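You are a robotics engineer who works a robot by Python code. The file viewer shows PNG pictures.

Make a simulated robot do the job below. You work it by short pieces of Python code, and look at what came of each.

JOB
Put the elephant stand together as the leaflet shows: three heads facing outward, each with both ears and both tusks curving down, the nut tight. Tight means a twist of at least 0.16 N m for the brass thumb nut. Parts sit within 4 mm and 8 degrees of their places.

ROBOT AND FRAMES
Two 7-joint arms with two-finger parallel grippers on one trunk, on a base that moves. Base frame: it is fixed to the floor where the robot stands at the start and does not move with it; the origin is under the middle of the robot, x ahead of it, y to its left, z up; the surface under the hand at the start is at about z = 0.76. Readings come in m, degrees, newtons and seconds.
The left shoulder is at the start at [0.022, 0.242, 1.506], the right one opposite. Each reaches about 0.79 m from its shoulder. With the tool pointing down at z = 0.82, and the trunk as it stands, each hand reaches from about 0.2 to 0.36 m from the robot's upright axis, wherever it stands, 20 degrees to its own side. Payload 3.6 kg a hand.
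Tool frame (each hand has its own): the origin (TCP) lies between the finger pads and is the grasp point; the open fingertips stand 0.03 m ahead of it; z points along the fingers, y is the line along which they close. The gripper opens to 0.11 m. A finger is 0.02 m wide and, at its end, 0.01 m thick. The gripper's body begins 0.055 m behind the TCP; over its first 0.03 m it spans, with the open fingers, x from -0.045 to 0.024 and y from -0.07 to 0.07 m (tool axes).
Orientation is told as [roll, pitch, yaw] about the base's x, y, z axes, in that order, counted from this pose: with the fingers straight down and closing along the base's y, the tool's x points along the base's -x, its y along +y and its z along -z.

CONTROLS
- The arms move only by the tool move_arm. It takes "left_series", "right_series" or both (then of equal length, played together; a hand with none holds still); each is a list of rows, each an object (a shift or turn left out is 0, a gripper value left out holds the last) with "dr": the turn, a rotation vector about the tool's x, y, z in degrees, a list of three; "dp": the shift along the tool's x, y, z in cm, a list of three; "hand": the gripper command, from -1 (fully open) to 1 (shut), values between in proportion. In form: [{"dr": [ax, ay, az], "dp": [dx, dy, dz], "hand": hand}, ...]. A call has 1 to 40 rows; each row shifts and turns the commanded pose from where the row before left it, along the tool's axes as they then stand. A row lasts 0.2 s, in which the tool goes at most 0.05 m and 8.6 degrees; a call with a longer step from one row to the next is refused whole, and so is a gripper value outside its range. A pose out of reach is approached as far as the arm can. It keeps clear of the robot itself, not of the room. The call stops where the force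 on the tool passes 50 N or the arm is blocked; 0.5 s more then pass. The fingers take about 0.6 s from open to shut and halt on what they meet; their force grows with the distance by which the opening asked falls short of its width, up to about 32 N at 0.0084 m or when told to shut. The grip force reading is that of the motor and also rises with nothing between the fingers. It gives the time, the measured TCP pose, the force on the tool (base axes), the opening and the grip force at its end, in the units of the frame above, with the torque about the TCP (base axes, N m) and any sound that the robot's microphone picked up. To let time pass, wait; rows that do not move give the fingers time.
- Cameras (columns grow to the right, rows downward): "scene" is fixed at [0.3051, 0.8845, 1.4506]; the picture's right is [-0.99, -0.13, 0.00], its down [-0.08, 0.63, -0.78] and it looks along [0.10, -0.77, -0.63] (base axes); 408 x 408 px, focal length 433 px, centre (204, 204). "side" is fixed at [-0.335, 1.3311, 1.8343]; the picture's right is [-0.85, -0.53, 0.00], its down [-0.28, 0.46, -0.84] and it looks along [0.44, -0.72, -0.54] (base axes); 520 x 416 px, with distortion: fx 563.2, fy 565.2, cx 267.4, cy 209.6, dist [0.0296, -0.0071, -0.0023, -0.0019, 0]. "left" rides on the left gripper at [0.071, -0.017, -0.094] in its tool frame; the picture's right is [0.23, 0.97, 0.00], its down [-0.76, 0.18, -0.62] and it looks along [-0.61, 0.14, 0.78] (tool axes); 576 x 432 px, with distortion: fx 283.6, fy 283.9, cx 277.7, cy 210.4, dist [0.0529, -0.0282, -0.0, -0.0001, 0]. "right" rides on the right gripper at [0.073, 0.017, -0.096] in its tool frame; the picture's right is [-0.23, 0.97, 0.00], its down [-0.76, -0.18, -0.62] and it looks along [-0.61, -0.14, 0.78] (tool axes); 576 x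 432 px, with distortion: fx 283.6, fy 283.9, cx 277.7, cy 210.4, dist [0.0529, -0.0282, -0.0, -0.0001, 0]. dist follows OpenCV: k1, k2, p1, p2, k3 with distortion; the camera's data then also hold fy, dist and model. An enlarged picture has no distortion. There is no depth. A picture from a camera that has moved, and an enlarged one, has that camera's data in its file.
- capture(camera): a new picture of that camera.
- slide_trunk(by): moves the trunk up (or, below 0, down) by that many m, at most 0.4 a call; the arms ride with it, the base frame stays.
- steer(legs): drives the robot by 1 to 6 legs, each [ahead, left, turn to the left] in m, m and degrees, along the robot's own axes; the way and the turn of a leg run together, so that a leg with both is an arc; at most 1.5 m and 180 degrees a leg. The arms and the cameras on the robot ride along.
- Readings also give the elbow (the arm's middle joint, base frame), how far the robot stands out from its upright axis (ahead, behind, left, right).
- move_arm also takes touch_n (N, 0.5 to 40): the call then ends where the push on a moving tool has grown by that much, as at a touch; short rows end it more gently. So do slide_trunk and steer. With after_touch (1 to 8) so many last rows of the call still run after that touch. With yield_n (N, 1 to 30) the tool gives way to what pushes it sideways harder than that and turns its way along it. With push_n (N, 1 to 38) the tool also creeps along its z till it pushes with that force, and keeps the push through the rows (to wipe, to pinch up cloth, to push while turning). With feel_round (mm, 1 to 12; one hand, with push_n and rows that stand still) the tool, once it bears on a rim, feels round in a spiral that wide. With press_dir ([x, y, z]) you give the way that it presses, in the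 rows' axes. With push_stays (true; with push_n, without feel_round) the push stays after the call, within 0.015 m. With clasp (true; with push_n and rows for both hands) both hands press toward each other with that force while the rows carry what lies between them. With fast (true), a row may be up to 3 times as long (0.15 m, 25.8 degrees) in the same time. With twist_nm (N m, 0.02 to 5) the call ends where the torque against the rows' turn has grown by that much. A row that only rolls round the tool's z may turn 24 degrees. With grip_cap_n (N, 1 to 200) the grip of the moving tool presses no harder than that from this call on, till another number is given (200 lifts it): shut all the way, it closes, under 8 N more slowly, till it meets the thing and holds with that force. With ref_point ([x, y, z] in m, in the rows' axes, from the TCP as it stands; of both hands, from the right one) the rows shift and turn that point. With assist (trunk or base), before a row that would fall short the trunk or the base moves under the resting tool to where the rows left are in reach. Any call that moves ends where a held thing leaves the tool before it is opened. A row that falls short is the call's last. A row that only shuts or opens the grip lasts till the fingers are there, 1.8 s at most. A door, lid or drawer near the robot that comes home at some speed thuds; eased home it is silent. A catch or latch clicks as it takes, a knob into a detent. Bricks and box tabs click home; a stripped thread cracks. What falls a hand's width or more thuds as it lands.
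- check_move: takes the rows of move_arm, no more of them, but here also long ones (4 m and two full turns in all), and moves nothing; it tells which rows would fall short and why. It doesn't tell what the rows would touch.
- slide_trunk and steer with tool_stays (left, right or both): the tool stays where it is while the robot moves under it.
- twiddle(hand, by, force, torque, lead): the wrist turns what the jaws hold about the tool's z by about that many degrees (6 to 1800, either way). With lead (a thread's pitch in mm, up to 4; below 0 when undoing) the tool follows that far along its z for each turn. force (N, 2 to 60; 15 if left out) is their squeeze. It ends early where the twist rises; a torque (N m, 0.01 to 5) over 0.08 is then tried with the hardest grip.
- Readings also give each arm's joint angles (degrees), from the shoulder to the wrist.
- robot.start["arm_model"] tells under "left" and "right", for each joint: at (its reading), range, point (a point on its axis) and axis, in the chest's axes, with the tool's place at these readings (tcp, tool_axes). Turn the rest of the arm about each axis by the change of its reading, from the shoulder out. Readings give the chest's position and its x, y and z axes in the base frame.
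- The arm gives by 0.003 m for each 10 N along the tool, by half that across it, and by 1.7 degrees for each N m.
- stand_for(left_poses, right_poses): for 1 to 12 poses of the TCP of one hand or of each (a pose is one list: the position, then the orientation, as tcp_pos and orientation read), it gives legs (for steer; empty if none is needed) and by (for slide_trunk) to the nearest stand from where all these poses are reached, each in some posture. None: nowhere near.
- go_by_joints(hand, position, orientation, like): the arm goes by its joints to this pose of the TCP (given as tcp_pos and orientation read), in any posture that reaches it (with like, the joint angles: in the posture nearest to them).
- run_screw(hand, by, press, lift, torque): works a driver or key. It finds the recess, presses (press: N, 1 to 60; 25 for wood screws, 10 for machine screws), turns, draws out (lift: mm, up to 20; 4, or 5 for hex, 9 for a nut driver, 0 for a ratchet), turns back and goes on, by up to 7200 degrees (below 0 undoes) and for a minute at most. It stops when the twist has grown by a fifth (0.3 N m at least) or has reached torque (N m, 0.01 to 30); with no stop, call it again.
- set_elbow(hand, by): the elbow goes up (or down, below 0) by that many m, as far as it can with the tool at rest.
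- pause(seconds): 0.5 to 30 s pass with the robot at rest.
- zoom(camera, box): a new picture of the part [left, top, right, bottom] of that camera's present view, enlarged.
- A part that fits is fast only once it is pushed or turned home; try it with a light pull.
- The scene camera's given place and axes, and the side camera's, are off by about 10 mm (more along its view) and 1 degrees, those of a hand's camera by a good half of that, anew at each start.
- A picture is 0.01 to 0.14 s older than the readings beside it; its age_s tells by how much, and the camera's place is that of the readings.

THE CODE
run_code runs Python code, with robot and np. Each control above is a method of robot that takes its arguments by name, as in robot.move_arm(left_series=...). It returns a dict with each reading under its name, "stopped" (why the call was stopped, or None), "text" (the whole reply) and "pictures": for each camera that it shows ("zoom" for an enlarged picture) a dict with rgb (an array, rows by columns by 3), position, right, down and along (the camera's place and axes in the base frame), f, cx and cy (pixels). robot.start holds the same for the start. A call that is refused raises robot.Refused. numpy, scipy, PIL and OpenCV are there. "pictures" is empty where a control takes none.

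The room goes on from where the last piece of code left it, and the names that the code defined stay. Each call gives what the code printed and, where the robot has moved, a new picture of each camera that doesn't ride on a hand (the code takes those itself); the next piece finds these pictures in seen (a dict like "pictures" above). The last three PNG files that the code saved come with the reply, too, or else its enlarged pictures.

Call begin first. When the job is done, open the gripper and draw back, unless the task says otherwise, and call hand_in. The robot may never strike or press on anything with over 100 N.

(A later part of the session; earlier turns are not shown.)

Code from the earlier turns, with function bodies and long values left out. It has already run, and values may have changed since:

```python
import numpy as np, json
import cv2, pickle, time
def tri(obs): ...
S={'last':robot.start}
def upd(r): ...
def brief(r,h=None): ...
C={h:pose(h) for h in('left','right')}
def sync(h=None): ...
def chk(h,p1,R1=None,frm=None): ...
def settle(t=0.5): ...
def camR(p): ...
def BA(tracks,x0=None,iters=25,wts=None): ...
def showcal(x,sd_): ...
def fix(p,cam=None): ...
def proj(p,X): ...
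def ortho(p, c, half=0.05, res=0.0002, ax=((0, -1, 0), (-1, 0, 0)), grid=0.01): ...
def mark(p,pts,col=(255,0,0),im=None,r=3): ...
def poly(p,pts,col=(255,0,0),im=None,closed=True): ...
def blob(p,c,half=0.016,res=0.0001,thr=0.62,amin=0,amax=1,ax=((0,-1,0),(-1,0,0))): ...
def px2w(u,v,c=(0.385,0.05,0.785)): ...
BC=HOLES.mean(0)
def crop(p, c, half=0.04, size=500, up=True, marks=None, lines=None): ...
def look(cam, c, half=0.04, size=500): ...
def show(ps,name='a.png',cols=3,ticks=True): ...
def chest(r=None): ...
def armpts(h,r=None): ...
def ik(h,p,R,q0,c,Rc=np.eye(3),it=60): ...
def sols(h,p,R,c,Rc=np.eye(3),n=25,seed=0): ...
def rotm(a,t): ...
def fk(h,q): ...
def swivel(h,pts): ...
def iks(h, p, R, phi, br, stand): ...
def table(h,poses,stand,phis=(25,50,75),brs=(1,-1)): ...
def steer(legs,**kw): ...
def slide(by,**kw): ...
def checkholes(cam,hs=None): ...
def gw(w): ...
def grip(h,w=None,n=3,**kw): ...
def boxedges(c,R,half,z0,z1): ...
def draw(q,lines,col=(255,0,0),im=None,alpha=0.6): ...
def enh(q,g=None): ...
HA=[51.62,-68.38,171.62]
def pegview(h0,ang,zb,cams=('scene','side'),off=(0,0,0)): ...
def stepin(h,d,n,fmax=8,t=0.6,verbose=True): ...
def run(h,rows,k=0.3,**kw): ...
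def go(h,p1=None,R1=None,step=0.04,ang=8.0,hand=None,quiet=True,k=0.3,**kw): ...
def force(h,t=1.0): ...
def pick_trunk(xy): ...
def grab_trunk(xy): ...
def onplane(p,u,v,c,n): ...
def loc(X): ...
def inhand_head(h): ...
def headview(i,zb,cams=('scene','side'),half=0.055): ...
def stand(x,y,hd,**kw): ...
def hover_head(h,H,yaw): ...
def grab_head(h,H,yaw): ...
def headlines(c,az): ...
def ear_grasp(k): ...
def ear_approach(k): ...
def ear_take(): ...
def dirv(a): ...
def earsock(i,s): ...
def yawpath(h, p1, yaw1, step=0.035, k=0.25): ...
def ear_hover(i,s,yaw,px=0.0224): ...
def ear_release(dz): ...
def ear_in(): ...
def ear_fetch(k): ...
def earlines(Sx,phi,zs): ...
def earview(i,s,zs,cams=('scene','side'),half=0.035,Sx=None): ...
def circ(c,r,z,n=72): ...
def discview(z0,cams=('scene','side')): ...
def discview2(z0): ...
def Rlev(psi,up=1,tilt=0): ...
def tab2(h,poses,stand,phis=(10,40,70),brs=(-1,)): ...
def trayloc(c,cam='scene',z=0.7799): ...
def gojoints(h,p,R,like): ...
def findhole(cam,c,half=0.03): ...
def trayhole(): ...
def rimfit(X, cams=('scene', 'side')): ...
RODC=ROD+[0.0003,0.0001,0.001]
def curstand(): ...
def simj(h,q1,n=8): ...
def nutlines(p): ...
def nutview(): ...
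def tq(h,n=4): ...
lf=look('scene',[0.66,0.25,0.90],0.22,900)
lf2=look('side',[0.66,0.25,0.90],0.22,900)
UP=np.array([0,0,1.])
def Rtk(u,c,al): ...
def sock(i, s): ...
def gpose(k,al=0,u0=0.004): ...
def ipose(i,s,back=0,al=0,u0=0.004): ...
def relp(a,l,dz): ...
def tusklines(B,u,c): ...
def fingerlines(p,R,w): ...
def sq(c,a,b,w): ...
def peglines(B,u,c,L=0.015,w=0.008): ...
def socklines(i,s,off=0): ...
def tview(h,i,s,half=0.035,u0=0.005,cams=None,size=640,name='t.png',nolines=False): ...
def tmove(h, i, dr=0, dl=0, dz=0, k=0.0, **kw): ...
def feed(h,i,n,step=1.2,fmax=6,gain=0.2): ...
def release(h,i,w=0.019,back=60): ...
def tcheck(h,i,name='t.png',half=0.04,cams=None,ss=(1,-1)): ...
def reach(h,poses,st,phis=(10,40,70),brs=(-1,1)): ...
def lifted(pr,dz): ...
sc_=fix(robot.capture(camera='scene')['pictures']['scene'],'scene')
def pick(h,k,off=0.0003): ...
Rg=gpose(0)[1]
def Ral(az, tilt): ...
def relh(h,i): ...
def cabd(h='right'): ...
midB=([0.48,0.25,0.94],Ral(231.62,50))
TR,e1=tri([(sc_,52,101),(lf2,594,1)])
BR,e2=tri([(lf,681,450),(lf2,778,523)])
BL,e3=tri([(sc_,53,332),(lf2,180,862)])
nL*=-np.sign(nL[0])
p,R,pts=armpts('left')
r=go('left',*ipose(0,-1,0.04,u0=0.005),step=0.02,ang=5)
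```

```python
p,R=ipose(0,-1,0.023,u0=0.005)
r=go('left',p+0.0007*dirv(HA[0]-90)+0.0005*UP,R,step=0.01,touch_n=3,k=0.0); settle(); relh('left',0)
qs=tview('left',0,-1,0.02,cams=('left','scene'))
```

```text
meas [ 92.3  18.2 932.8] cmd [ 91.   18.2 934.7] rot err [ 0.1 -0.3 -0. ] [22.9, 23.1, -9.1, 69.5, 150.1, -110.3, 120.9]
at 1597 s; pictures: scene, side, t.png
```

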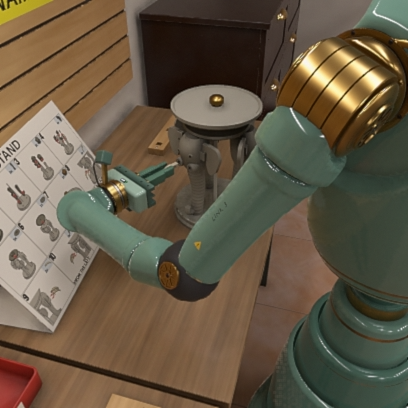

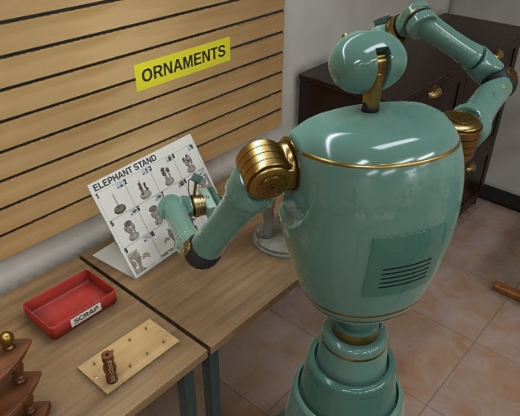

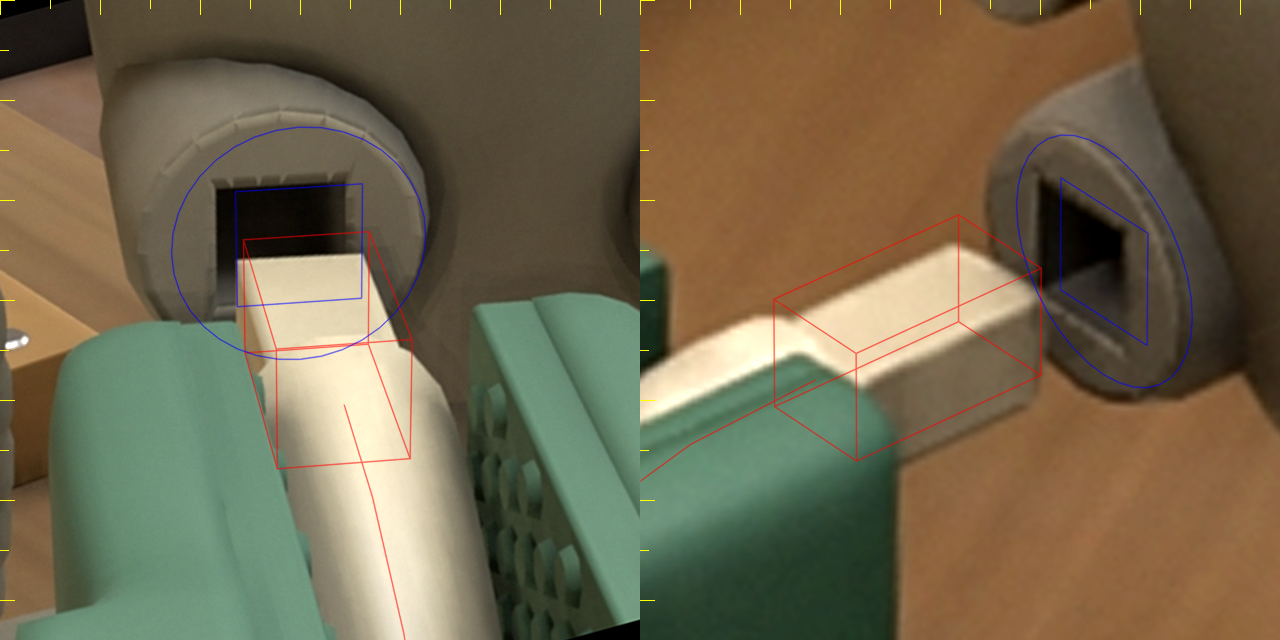

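```python
tmove('left',0,1.5,0.4,1.4); settle(); relh('left',0)
q0=tview('left',0,-1,0.02,cams=('left','scene'),name='u.png')
ok=feed('left',0,22,step=1.3,fmax=3.5)
q1=tview('left',0,-1,0.02,cams=('left','scene'),nolines=True)
```

```text
meas [ 90.6  17.  933.6] cmd [ 89.5  18.6 936.1] rot err [-0.  -0.2 -0. ] [22.9, 23.1, -9.1, 69.9, 149.9, -110.0, 121.1]
meas [ 90.2  19.2 935.6] cmd [ 88.2  18.6 936.1] Fax 0.2 Fleft -0.2 Fz -0.0 [-0.02 -0.01 -0.04] 0.0114
meas [ 89.1  18.9 935.8] cmd [ 86.9  18.6 936.1] Fax -0.2 Fleft -0.0 Fz 0.2 [0.03 0.01 0.  ] 0.0114
meas [ 86.1  17.4 935.8] cmd [ 85.6  18.6 936.1] Fax -0.1 Fleft 0.0 Fz 0.0 [0.   0.03 0.01] 0.0114
meas [ 85.2  19.4 935.5] cmd [ 84.3  18.6 936.1] Fax 1.9 Fleft -2.3 Fz -0.9 [ 0.06 -0.04 -0.11] 0.0114
meas [ 84.7  19.1 935.2] cmd [ 83.   18.1 935.9] Fax 2.6 Fleft -2.1 Fz -0.5 [ 0.03 -0.04 -0.09] 0.0114
meas [ 82.6  19.  935.2] cmd [ 81.7  17.7 935.8] Fax -0.1 Fleft -0.4 Fz 0.0 [-0.01  0.03  0.03] 0.0114
meas [ 81.6  18.3 935.2] cmd [ 80.4  17.7 935.8] Fax 0.2 Fleft -0.3 Fz -0.6 [ 0.02 -0.04 -0.04] 0.0114
meas [ 79.6  18.1 935.7] cmd [ 79.1  17.7 935.8] Fax 0.1 Fleft 1.1 Fz -2.1 [ 0.06 -0.03  0.05] 0.0114
meas [ 78.2  18.9 935. ] cmd [ 77.8  18.  935.4] Fax 0.2 Fleft 0.2 Fz -0.1 [-0.02 -0.02  0.01] 0.0114
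meas [ 76.4  18.4 934.3] cmd [ 76.5  18.  935.4] Fax -0.0 Fleft -0.6 Fz -0.0 [ 0.01  0.   -0.04] 0.0114
meas [ 74.2  18.7 935.5] cmd [ 75.2  18.  935.4] Fax 0.3 Fleft -0.1 Fz -0.1 [ 0.03  0.   -0.01] 0.0114
meas [ 74.1  18.7 936. ] cmd [ 73.9  18.  935.4] Fax -0.2 Fleft -1.4 Fz -0.3 [ 0.02  0.01 -0.09] 0.0114
meas [ 72.5  18.4 934.5] cmd [ 72.6  17.7 935.3] Fax 0.2 Fleft 0.3 Fz -0.5 [-0.03 -0.01  0.  ] 0.0114
meas [ 72.4  19.3 935.5] cmd [ 71.3  17.7 935.3] Fax 0.2 Fleft -0.3 Fz -0.3 [ 0.01  0.02 -0.03] 0.0114
meas [ 71.1  17.8 934.1] cmd [ 70.   17.7 935.3] Fax -0.2 Fleft -0.0 Fz -0.1 [-0.01  0.01 -0.02] 0.0114
meas [ 68.1  17.7 935. ] cmd [ 68.7  17.7 935.3] Fax 0.1 Fleft -0.3 Fz -0.5 [ 0.04  0.01 -0.04] 0.0114
meas [ 67.8  17.9 934.8] cmd [ 67.4  17.7 935.3] Fax 2.4 Fleft -0.6 Fz 0.7 [ 0.    0.01 -0.07] 0.0114
meas [ 67.8  17.8 934.6] cmd [ 66.1  17.5 935.5] Fax 5.0 Fleft 0.2 Fz 1.0 [-0.01  0.03 -0.02] 0.0114
at 1619 s; pictures: scene, side, u.png, t.png
```

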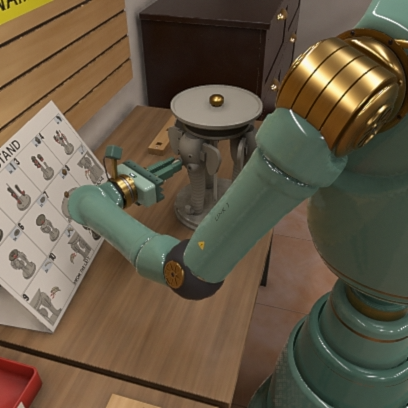

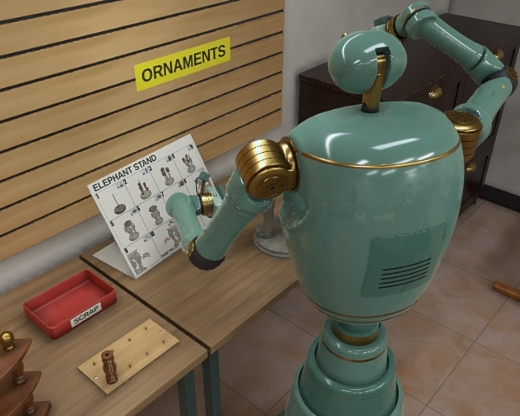

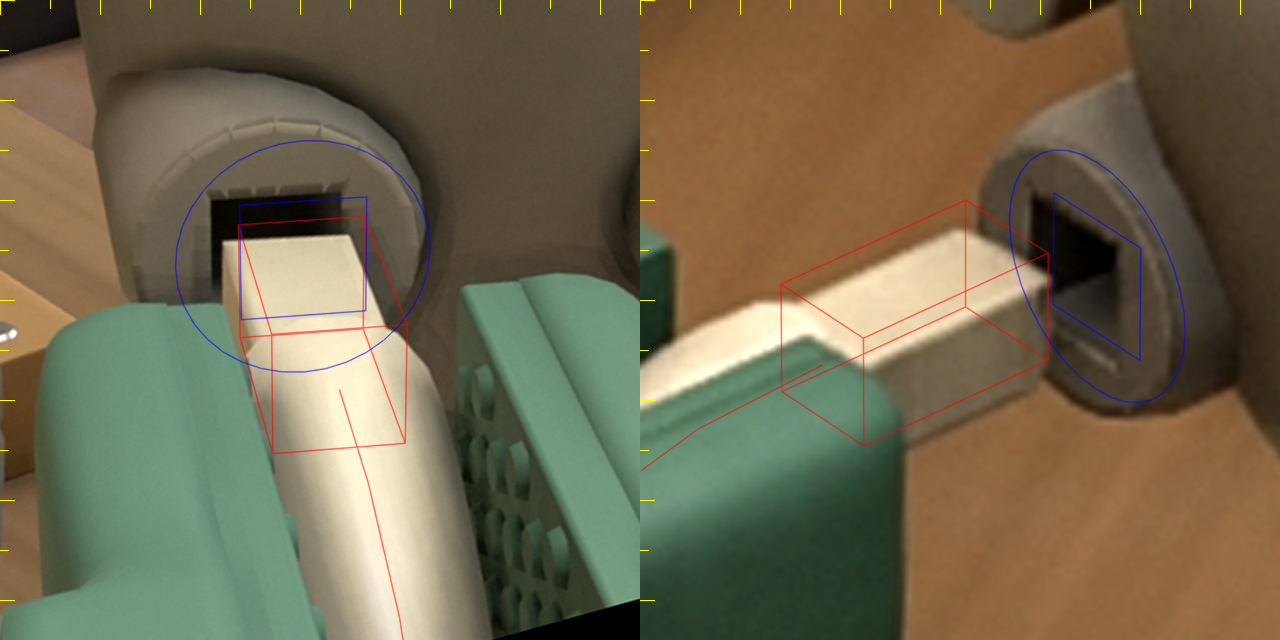

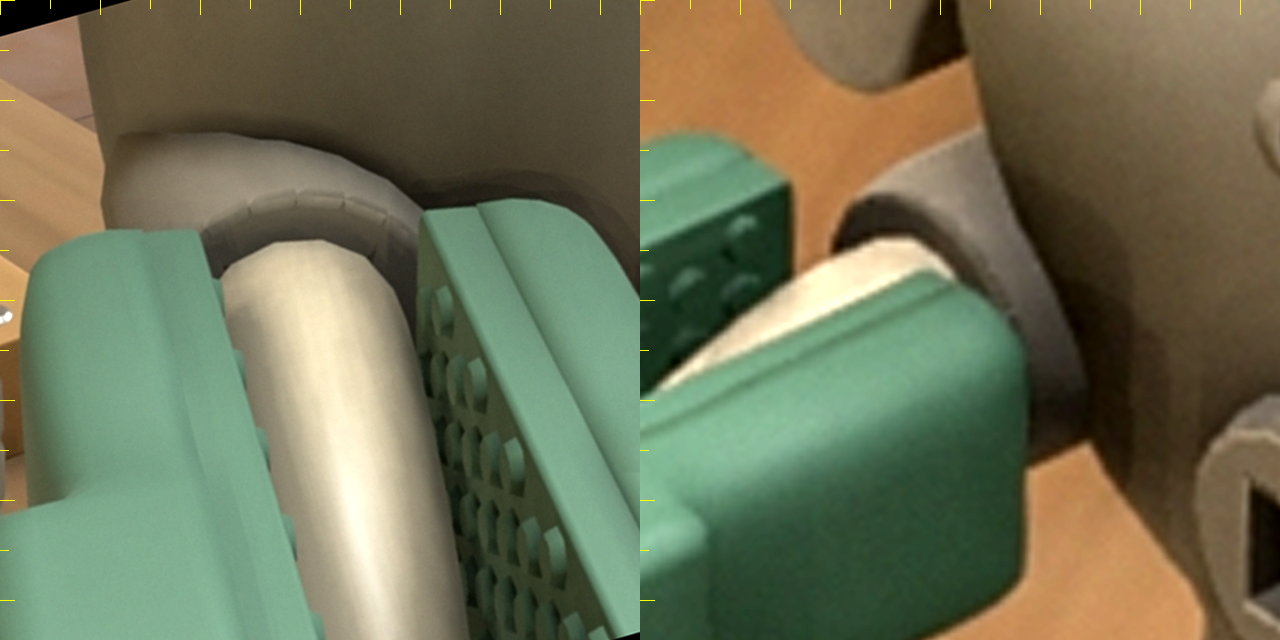

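```python
ok=feed('left',0,1,step=-1.0,fmax=6)
release('left',0,w=0.018,back=54)
qs=tcheck('left',0,half=0.04,cams=('left','scene'),ss=(-1,))
r=go('left',[0.515,0.205,0.945],Ral(231.62,25),step=0.02,ang=5)
r=upd(robot.set_elbow(hand='left',by=0.1)); sync('left'); print(r['left_joint angles'],r['left_elbow'])
r=go('left',[0.48,0.25,0.95],Ral(231.62,50),hand=gw(0.032))
r=go('left',[0.48,0.27,0.98],[0,0,30]); print(r['left_joint angles'],r['left_elbow'])
slide(0.23); brief(S['last'])
```

```text
meas [ 67.7  17.3 934.9] cmd [ 67.1  17.5 935.5] Fax 3.0 Fleft 1.3 Fz -0.9 [ 0.04 -0.03  0.03] 0.0114
open 0.0182 [0.11 0.11 0.04]
left p [0.5172 0.1713 0.936 ] o [14.2, 89.6, 66.2] F [0.2, -0.1, 0.5] T [0.01, -0.02, -0.04] w 0.0182 g 0.1 stop None
   err mm [-0.3 -0.2  0.5] deg 0.51
[39.5, 59.1, -54.1, 88.3, 154.4, -74.1, 105.8] [0.4672, 0.5689, 1.1122]
[65.8, 63.1, -72.9, 127.5, 109.1, -109.6, 165.5] [0.5036, 0.5582, 1.1804]
chest [0.033, 0.2783, 1.4837] [-0.597, 0.166] None
left p [0.4784 0.268  1.2085] o [0.0, 0.1, 30.0] F [0.5, 0.2, -0.2] T [-0.04, -0.01, 0.02] w 0.0315 g 0.0 stop None
right p [ 0.2728 -0.1852  1.5857] o [0.2, -60.2, -18.2] F [0.1, -0.3, -0.2] T [0.0, 0.06, -0.01] w 0.0603 g 0.1 stop None
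at 1634 s; pictures: scene, side, t.png
```

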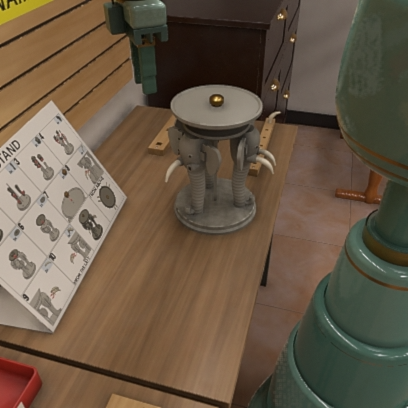

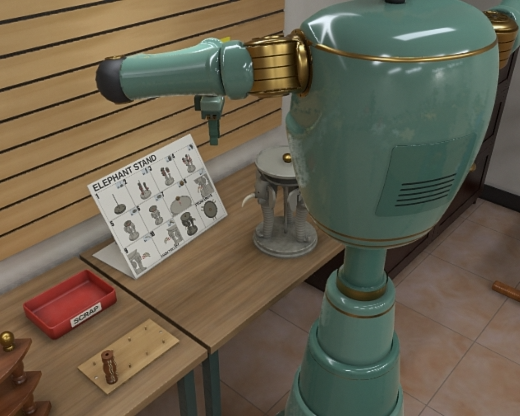

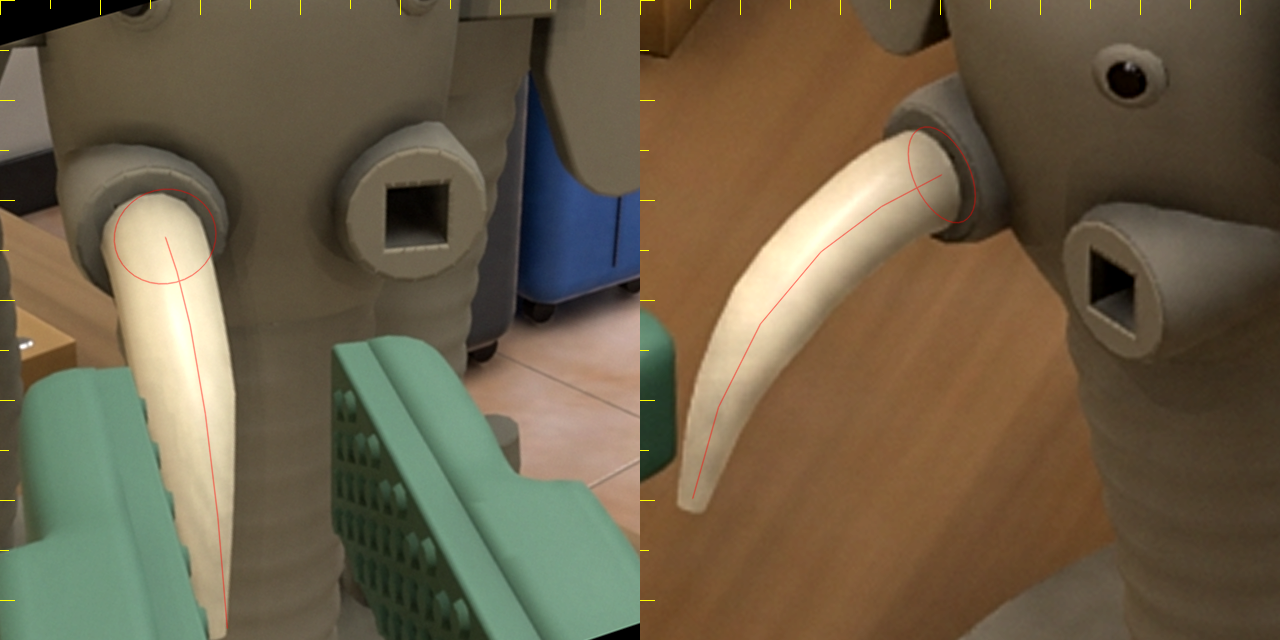

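```python
go('left',[0.453,0.095,1.21],[0,0,-23])
stand(-0.12,0.15,-38); stand(-0.19,-0.05,-15); stand(-0.19,-0.30,-15); brief(S['last'])
S['yaw_left']=S['last']['left_orientation'][2]
r=yawpath('left',[0.258,-0.385,1.13],170.85-360); print(r['left_joint angles'],r['left_elbow'])
slide(-0.2)
pick('left',5,off=0.0009); print(S['last']['left_elbow'])
```

```text
stand [-0.1163, 0.1495, -37.7] [-0.1162, 0.1472, 1.4832] None
stand [-0.1926, -0.0507, -15.3] [-0.1903, -0.0472, 1.4827] None
stand [-0.1881, -0.295, -15.4] [-0.1864, -0.2937, 1.4829] None
left p [ 0.2742 -0.3035  1.2104] o [0.1, -0.1, -0.5] F [0.7, -0.6, 0.2] T [0.0, 0.01, -0.05] w 0.0315 g 0.1 stop None
right p [ 0.211  -0.6316  1.5859] o [0.0, -60.2, 4.4] F [0.3, 0.0, -0.1] T [0.01, 0.03, 0.0] w 0.0603 g 0.1 stop None
[57.0, 9.8, -69.8, 76.5, 93.1, -115.2, -76.4] [0.1602, -0.1126, 1.3174]
chest [-0.1643, -0.302, 1.284] [-0.396, 0.367] None
err [-0.5466  0.9445  0.3   ] None [54.2, 6.8, -79.0, 65.5, 79.5, -93.8, -87.1]
[0.1563, -0.1286, 1.0859]
at 1657 s; pictures: scene, side, t.png
```

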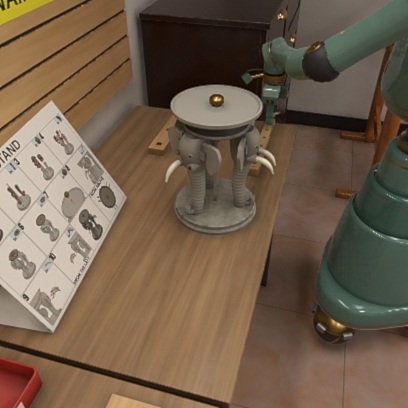

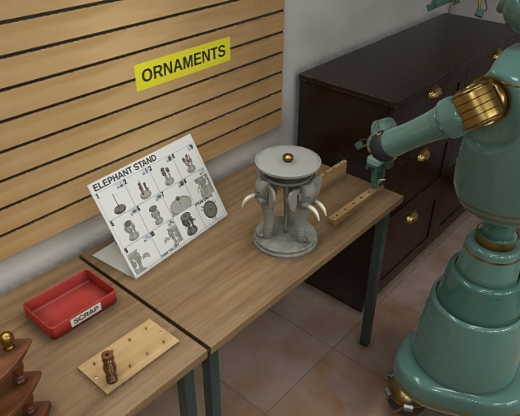

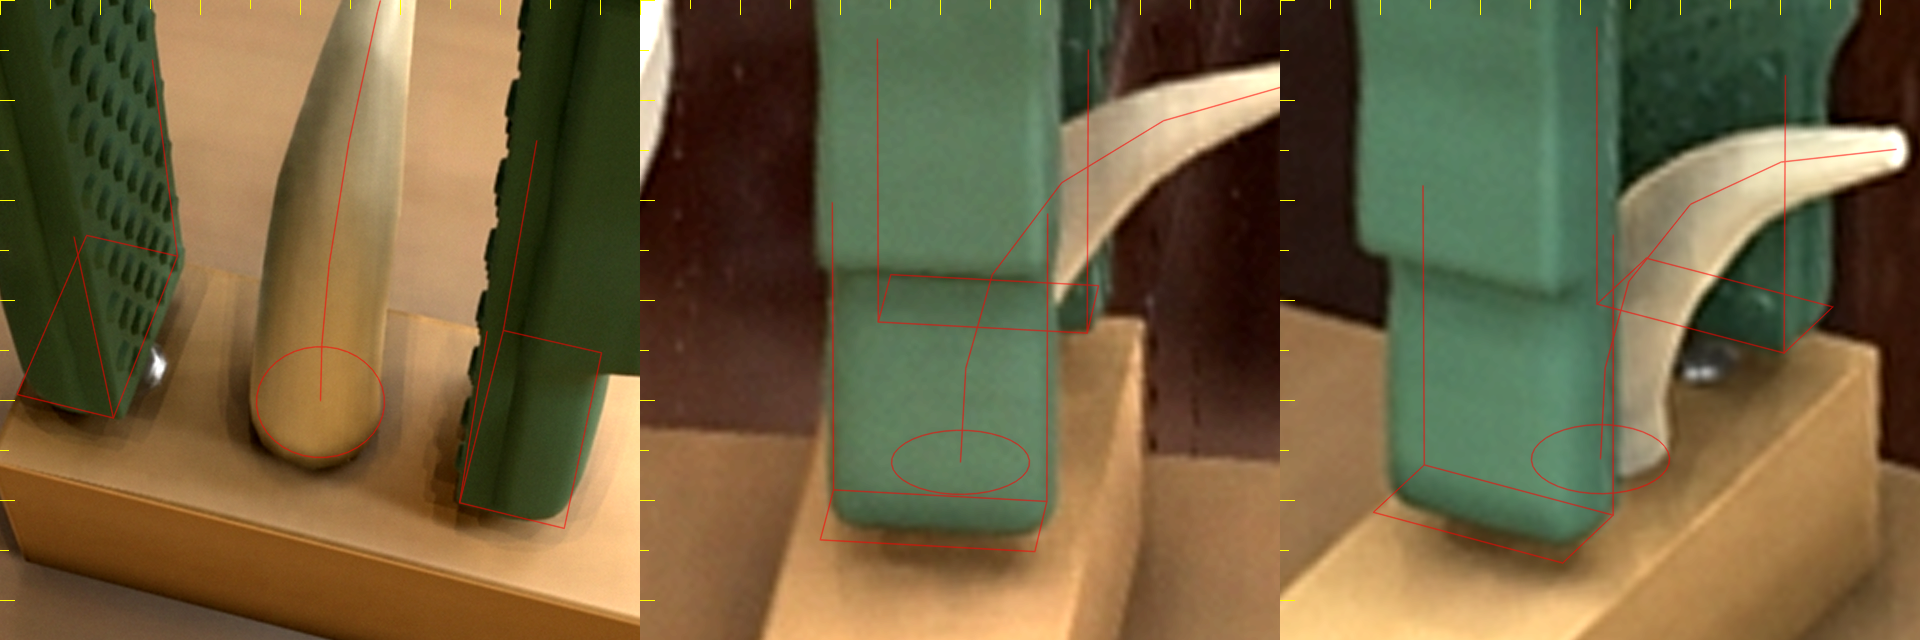

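```python
r=grip('left',None); brief(r,'left'); print(tq('left',2))
ok=stepin('left',[0,0,0.005],4,fmax=8); assert ok
r=go('left',C['left'][0]+[0,0,0.06],step=0.015)
go('left',[0.27,-0.32,0.99],Rg)
slide(0.2); S['yaw_left']=170.85-360
r=yawpath('left',[0.27,-0.31,1.20],0); brief(r,'left')
stand(-0.12,0.15,-15); stand(0.03,0.28,-38); brief(S['last'])
r=go('left',[0.48,0.28,1.18],[0,0,30]); print(r['left_joint angles'],r['left_elbow'])
slide(-0.2); brief(S['last'],'left')
wayB=[([0.48,0.26,0.94],Ral(231.62,50)),([0.485,0.235,0.94],Ral(231.62,25))]
print(chk('left',*ipose(0,1,-0.002,u0=0.005),frm=wayB+[ipose(0,1,0.065,u0=0.005)]))
```

```text
left p [ 0.2543 -0.3918  0.8188] o [0.0, -0.1, 170.8] F [0.2, -0.4, 1.3] T [-0.03, 0.04, 0.02] w 0.0117 g 32.0 stop None
(array([ 0.28, -0.66,  1.27]), array([-0.025, -0.02 ,  0.   ]))
[ 252.5 -391.2  823.2] cmd [ 254.3 -391.2  824. ] F [0.14 0.26 0.05] T [-0.01 -0.01 -0.01] 0.0117 []
[ 252.9 -392.3  829. ] cmd [ 254.3 -391.2  829. ] F [ 0.51  0.19 -0.04] T [ 0.02 -0.04  0.  ] 0.0117 []
[ 253.3 -391.9  833.1] cmd [ 254.3 -391.2  834. ] F [-0.03  0.26 -0.02] T [-0.01  0.   -0.02] 0.0117 []
[ 253.1 -391.6  839.7] cmd [ 254.3 -391.2  839. ] F [-0.14  0.1  -0.41] T [ 0.   -0.02  0.  ] 0.0117 []
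chest [-0.1873, -0.2961, 1.4817] [-0.596, 0.167] None
left p [ 0.2687 -0.3118  1.2011] o [0.0, -0.1, 0.1] F [-0.6, 0.0, 0.5] T [-0.01, 0.02, 0.02] w 0.0117 g 32.4 stop None
stand [-0.1182, 0.1499, -15.4] [-0.115, 0.1489, 1.4815] None
stand [0.031, 0.281, -38.7] [0.0369, 0.2799, 1.4803] None
left p [0.4501 0.0848 1.201 ] o [-0.1, -0.1, -23.3] F [-0.2, 0.3, -0.3] T [-0.02, 0.03, -0.01] w 0.0117 g 31.8 stop None
right p [ 0.2689 -0.1886  1.5848] o [0.1, -60.1, -18.8] F [0.9, 0.4, 0.7] T [0.0, 0.03, 0.01] w 0.0603 g 0.0 stop None
[95.3, 60.6, -118.1, 121.0, 102.6, -81.1, 153.6] [0.5021, 0.546, 1.4816]
chest [0.0541, 0.2638, 1.282] [-0.394, 0.369] None
left p [0.4791 0.2804 0.981 ] o [0.2, 0.1, 29.7] F [-1.3, 0.2, 0.1] T [-0.02, -0.04, 0.01] w 0.0117 g 32.0 stop None
every row is in reach
at 1689 s; pictures: scene, side
```

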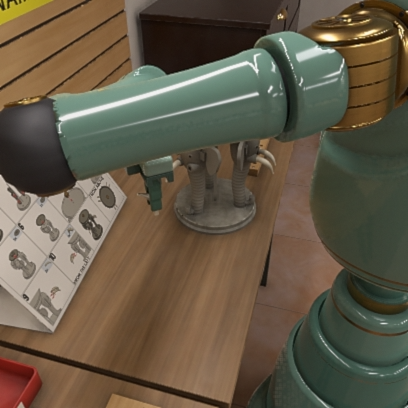

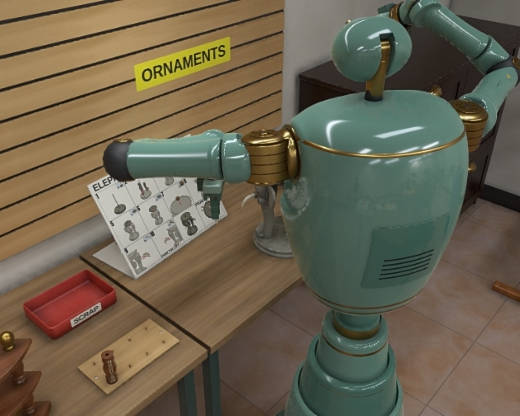

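```python
for q,Q in wayB: r=go('left',q,Q)
print(r['left_joint angles'],r['left_elbow'])
r=upd(robot.set_elbow(hand='left',by=1.03-r['left_elbow'][2])); sync('left'); print(r['left_joint angles'],r['left_elbow'])
slide(-0.02,tool_stays='left')
r=go('left',*ipose(0,1,0.065,u0=0.005),step=0.02,ang=5); relh('left',0)
p,R=ipose(0,1,0.023,u0=0.005)
r=go('left',p+0.0005*dirv(HA[0]-90)+0.0008*UP,R,step=0.01,touch_n=3,k=0.0); settle(); relh('left',0)
qs=tview('left',0,1,0.02,cams=('left','scene'))
```

```text
[45.0, 66.2, -74.9, 92.3, 163.7, -62.2, 87.9] [0.4737, 0.5879, 1.1681]
[7.7, 37.3, -5.0, 92.4, 134.1, -103.4, 126.7] [0.3716, 0.5581, 1.031]
chest [0.0567, 0.2595, 1.263] [-0.374, 0.389] None
meas [132.8 -16.6 936.1] cmd [132.9 -17.2 934.8] rot err [-0.  -0.6 -0.2] [15.6, 30.0, -6.9, 73.9, 156.8, -112.2, 119.9]
meas [ 92.4 -16.9 934.5] cmd [ 91. -17. 935.] rot err [-0.  -0.3  0.2] [14.5, 26.2, -8.2, 78.2, 150.8, -106.3, 118.7]
at 1699 s; pictures: scene, side, t.png
```

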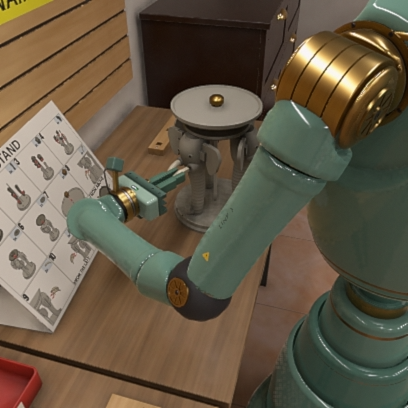

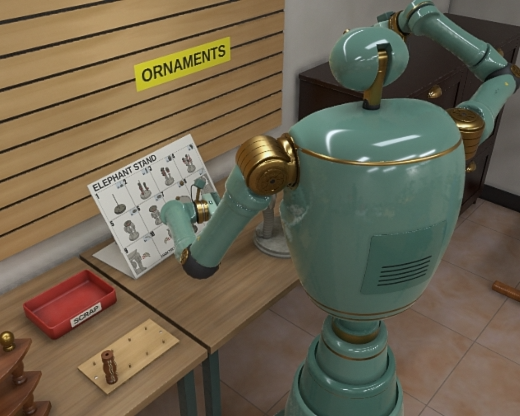

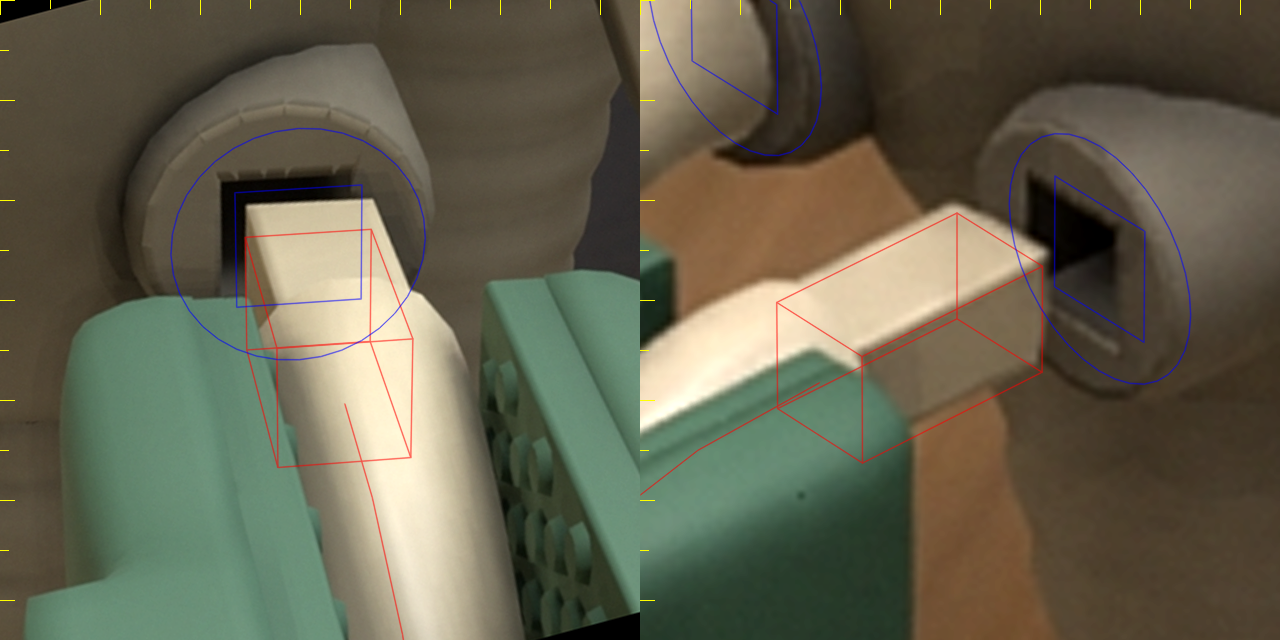

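```python
tmove('left',0,0.8,0.6,-1.4); settle(); relh('left',0)
q0=tview('left',0,1,0.02,cams=('left','scene'),name='u.png')
ok=feed('left',0,22,step=1.3,fmax=3.5)
q1=tview('left',0,1,0.02,cams=('left','scene'),nolines=True)
```

```text
meas [ 90.5 -17.2 932.9] cmd [ 90.2 -16.4 933.6] rot err [-0.  -0.3  0.2] [14.6, 26.0, -8.3, 77.9, 150.6, -106.4, 118.5]
meas [ 90.2 -15.8 932.7] cmd [ 88.9 -16.4 933.6] Fax 0.3 Fleft -0.4 Fz 0.2 [-0.01  0.    0.01] 0.0116
meas [ 88.1 -16.9 932.6] cmd [ 87.6 -16.4 933.6] Fax -0.1 Fleft 0.1 Fz -0.1 [ 0.01  0.01 -0.02] 0.0116
meas [ 87.4 -16.2 932.6] cmd [ 86.3 -16.4 933.6] Fax 0.1 Fleft 0.3 Fz -0.1 [ 0.02  0.   -0.01] 0.0116
meas [ 86.5 -17.7 934.2] cmd [ 85.  -16.4 933.6] Fax 0.6 Fleft -0.1 Fz 0.1 [ 0.02 -0.01 -0.02] 0.0116
meas [ 85.2 -17.  933.2] cmd [ 83.7 -16.4 933.6] Fax 1.4 Fleft 0.3 Fz -2.4 [ 0.09 -0.07  0.04] 0.0116
meas [ 82.4 -16.7 932.9] cmd [ 82.4 -16.3 933.1] Fax -0.4 Fleft 0.1 Fz -0.3 [ 0.02  0.01 -0.01] 0.0116
meas [ 82.5 -16.7 932.9] cmd [ 81.1 -16.3 933.1] Fax 0.2 Fleft 0.5 Fz -0.1 [-0.01 -0.01 -0.03] 0.0116
meas [ 79.8 -15.6 932.5] cmd [ 79.8 -16.3 933.1] Fax 0.4 Fleft -0.4 Fz 0.7 [-0.04  0.01 -0.01] 0.0116
meas [ 80.  -18.3 932.8] cmd [ 78.5 -16.4 933.3] Fax -0.1 Fleft 0.1 Fz -0.0 [ 0.04 -0.03  0.03] 0.0116
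meas [ 79.3 -18.4 932.4] cmd [ 77.2 -16.4 933.3] Fax -0.0 Fleft 0.7 Fz 0.1 [0.01 0.01 0.02] 0.0116
meas [ 76.9 -17.2 933. ] cmd [ 75.9 -16.4 933.3] Fax 0.5 Fleft -0.1 Fz -1.1 [-0.01 -0.05 -0.06] 0.0116
meas [ 75.3 -16.8 932.9] cmd [ 74.6 -16.5 933. ] Fax -0.0 Fleft -0.2 Fz -0.0 [ 0.01  0.02 -0.01] 0.0116
meas [ 74.1 -17.  933.3] cmd [ 73.3 -16.5 933. ] Fax -0.1 Fleft 0.4 Fz 1.5 [-0.04  0.05  0.04] 0.0116
meas [ 72.4 -16.5 932.5] cmd [ 72.  -16.4 933.3] Fax -0.1 Fleft -0.1 Fz 1.7 [-0.04  0.01 -0.03] 0.0116
meas [ 71.3 -17.  931.9] cmd [ 70.7 -16.4 933.7] Fax 0.6 Fleft 0.8 Fz 2.2 [-0.04  0.05  0.  ] 0.0116
meas [ 69.3 -16.2 933.7] cmd [ 69.4 -16.2 934.1] Fax 0.1 Fleft 0.1 Fz 0.1 [0.01 0.   0.01] 0.0116
meas [ 68.5 -15.4 932.2] cmd [ 68.1 -16.2 934.1] Fax 0.8 Fleft -2.2 Fz 0.2 [ 0.01  0.04 -0.13] 0.0116
meas [ 68.5 -15.4 932.4] cmd [ 66.8 -16.7 934.1] Fax 2.7 Fleft -1.5 Fz -1.1 [ 0.05 -0.03 -0.09] 0.0116
meas [ 68.4 -15.7 932.5] cmd [ 65.5 -17.  933.9] Fax 6.7 Fleft -0.6 Fz -1.0 [ 0.01 -0.04 -0.05] 0.0116
at 1722 s; pictures: scene, side, u.png, t.png
```

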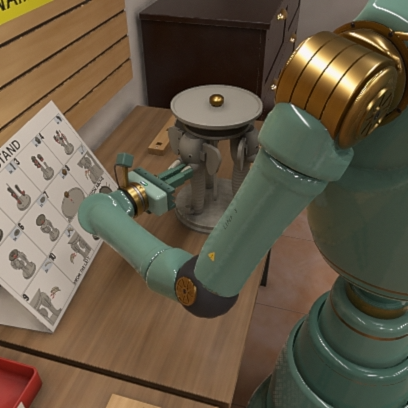

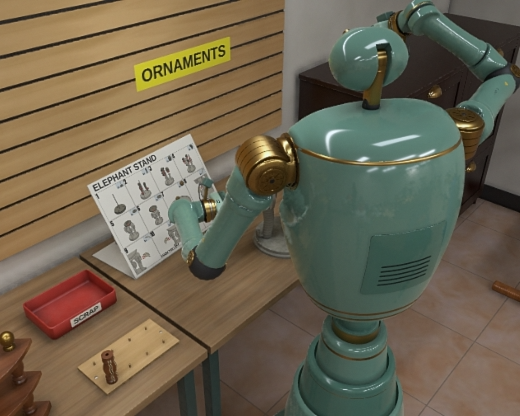

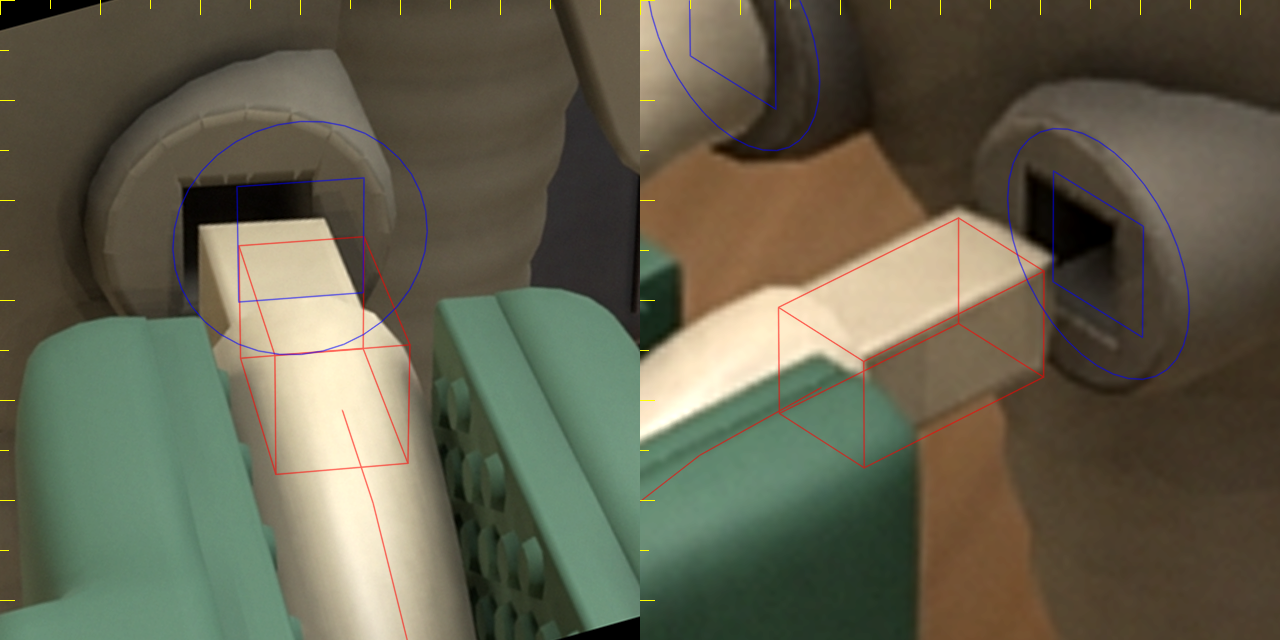

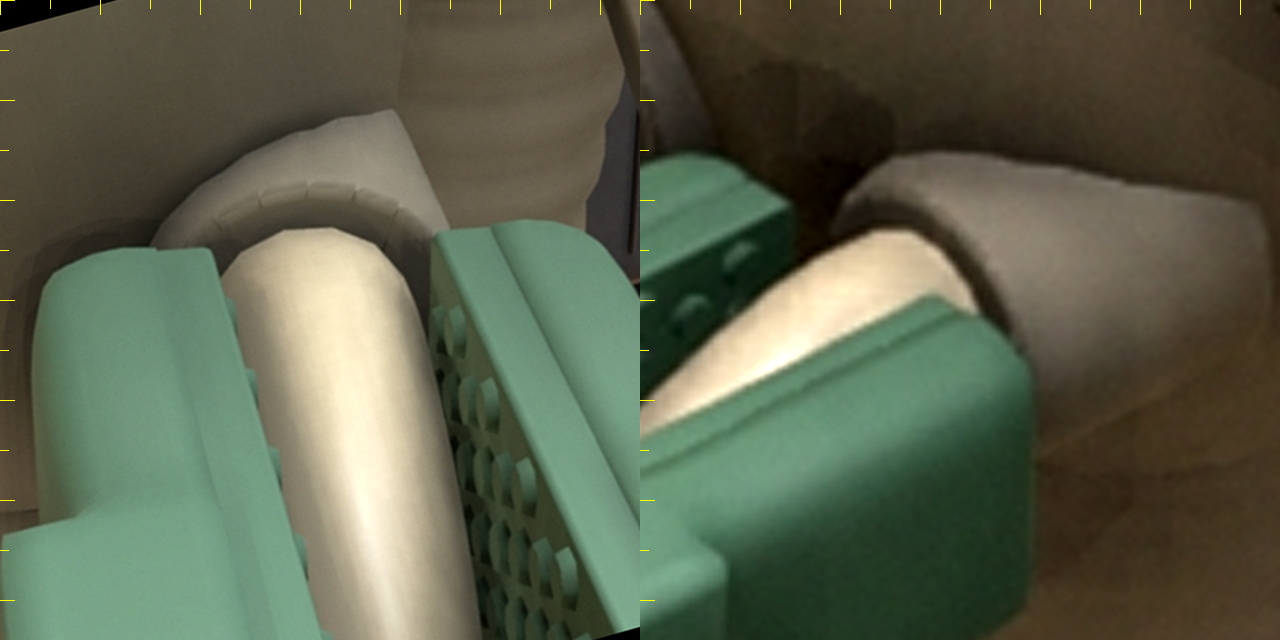

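```python
ok=feed('left',0,1,step=-1.5,fmax=6)
release('left',0,w=0.018,back=65)
qs=tcheck('left',0,half=0.045,cams=('left','scene'))
r=go('left',[0.49,0.235,0.945],Ral(231.62,25),step=0.02,ang=5,hand=gw(0.06)); settle()
vB=look('left',[0.44,0.10,0.92],0.10,800)
r=upd(robot.set_elbow(hand='left',by=0.1)); sync('left')
r=go('left',[0.48,0.27,0.95],Ral(231.62,50))
r=go('left',[0.48,0.28,0.98],[0,0,30]); print(r['left_joint angles'],r['left_elbow'])
slide(0.22); brief(S['last'])
show([enh(vB)],'u.png',1)
```

```text
meas [ 68.4 -15.7 932.3] cmd [ 67.  -17.  933.7] Fax 4.3 Fleft -0.1 Fz 0.8 [ 0.    0.01 -0.01] 0.0116
open 0.0176 [0.08 0.11 0.07]
left p [0.4985 0.2018 0.9327] o [-23.9, 89.7, 27.6] F [0.9, 0.5, 0.2] T [0.02, -0.02, 0.0] w 0.0176 g 0.1 stop None
   err mm [ 1.4  0.3 -0.9] deg 0.29
[54.3, 64.9, -62.1, 129.0, 107.9, -113.1, 165.5] [0.4921, 0.5726, 1.1674]
chest [0.0347, 0.2774, 1.4812] [-0.594, 0.169] None
left p [0.4791 0.2795 1.1996] o [-0.1, -0.3, 30.2] F [-0.4, -0.7, -1.3] T [-0.03, 0.0, -0.02] w 0.0598 g 0.1 stop None
right p [ 0.2667 -0.1907  1.5848] o [0.2, -60.3, -19.1] F [0.0, 0.2, -0.2] T [0.01, 0.0, -0.01] w 0.0603 g 0.0 stop None
at 1739 s; pictures: scene, side, t.png, u.png
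```

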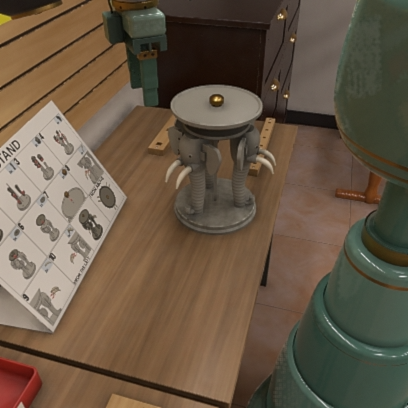

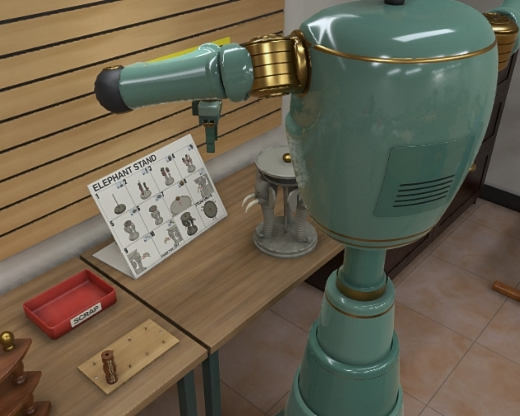

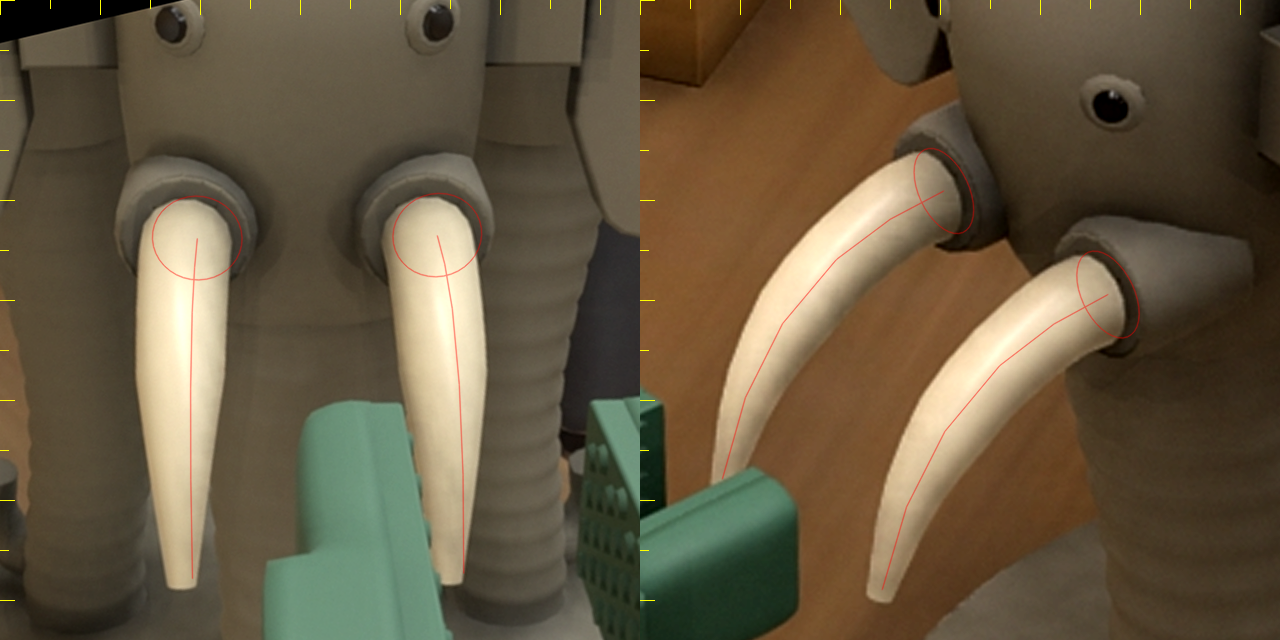

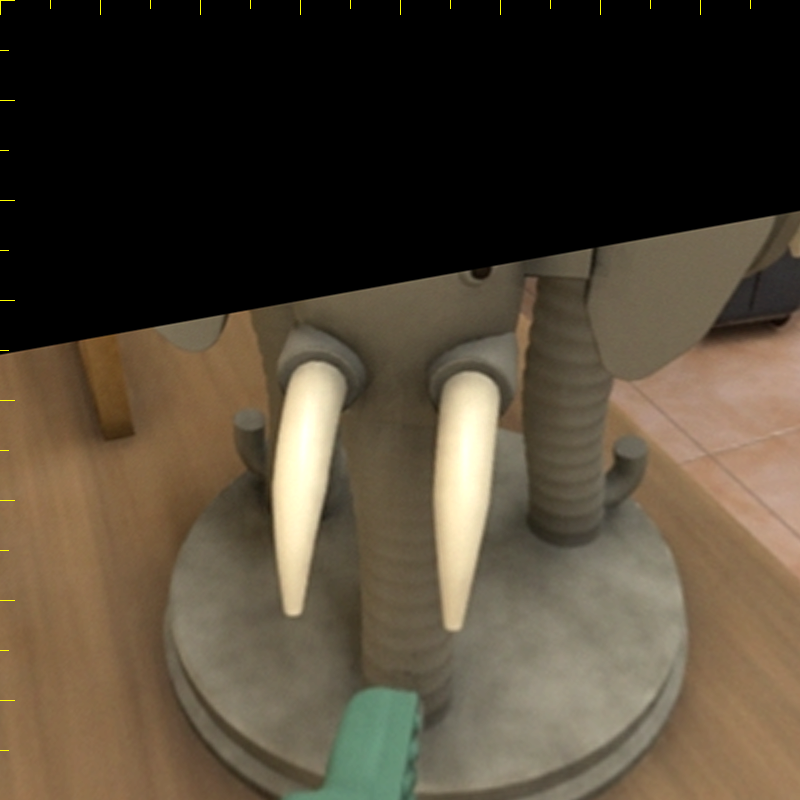

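```python
go('left',[0.453,0.095,1.21],[0,0,-23])
stand(-0.08,0.10,-20); brief(S['last'])
t=chk('left',[0.40,0.03,1.17],[0,0,-20]); print(t)
go('left',[0.40,0.03,1.17],[0,0,-20],hand=gw(0.10)); settle()
c=look('left',[RODC[0],RODC[1],1.059],0.025,600)
o_=ortho(c['raw'],[RODC[0],RODC[1],1.059],0.022,0.00005,grid=0.0)
for k in range(14):
    d=dirv(-87.5+25.714*(k+0.5)); cv2.line(o_,(int(440-d[1]*290),int(440-d[0]*290)),(int(440-d[1]*345),int(440-d[0]*345)),(255,0,0),1)
go('left',[0.45,0.02,1.30],[0,0,-20]); settle()
top=look('left',[BC[0],BC[1],0.98],0.16,880)
show([o_,enh(top)],'t.png',2)
qs=tcheck('left',2,half=0.045,cams=('scene','side'),name='u.png')
```

```text
stand [-0.0788, 0.1007, -19.8] [-0.076, 0.0971, 1.4807] None
left p [0.3802 0.0612 1.2077] o [-0.1, 0.0, -4.3] F [-0.1, -0.1, 0.1] T [0.04, 0.03, -0.04] w 0.0598 g 0.1 stop None
right p [ 0.296  -0.2702  1.5856] o [0.3, -60.2, -0.1] F [-1.2, -0.7, 0.0] T [0.02, -0.01, 0.02] w 0.0603 g 0.1 stop None
every row is in reach
left p [0.3975 0.0333 1.1697] o [0.2, 0.1, -20.1] F [-0.2, 0.2, 0.1] T [-0.01, 0.01, -0.01] w 0.0998 g 0.1 stop None
   err mm [-2.5  3.3 -0.3] deg 0.25
at 1748 s; pictures: scene, side, t.png, u.png
```

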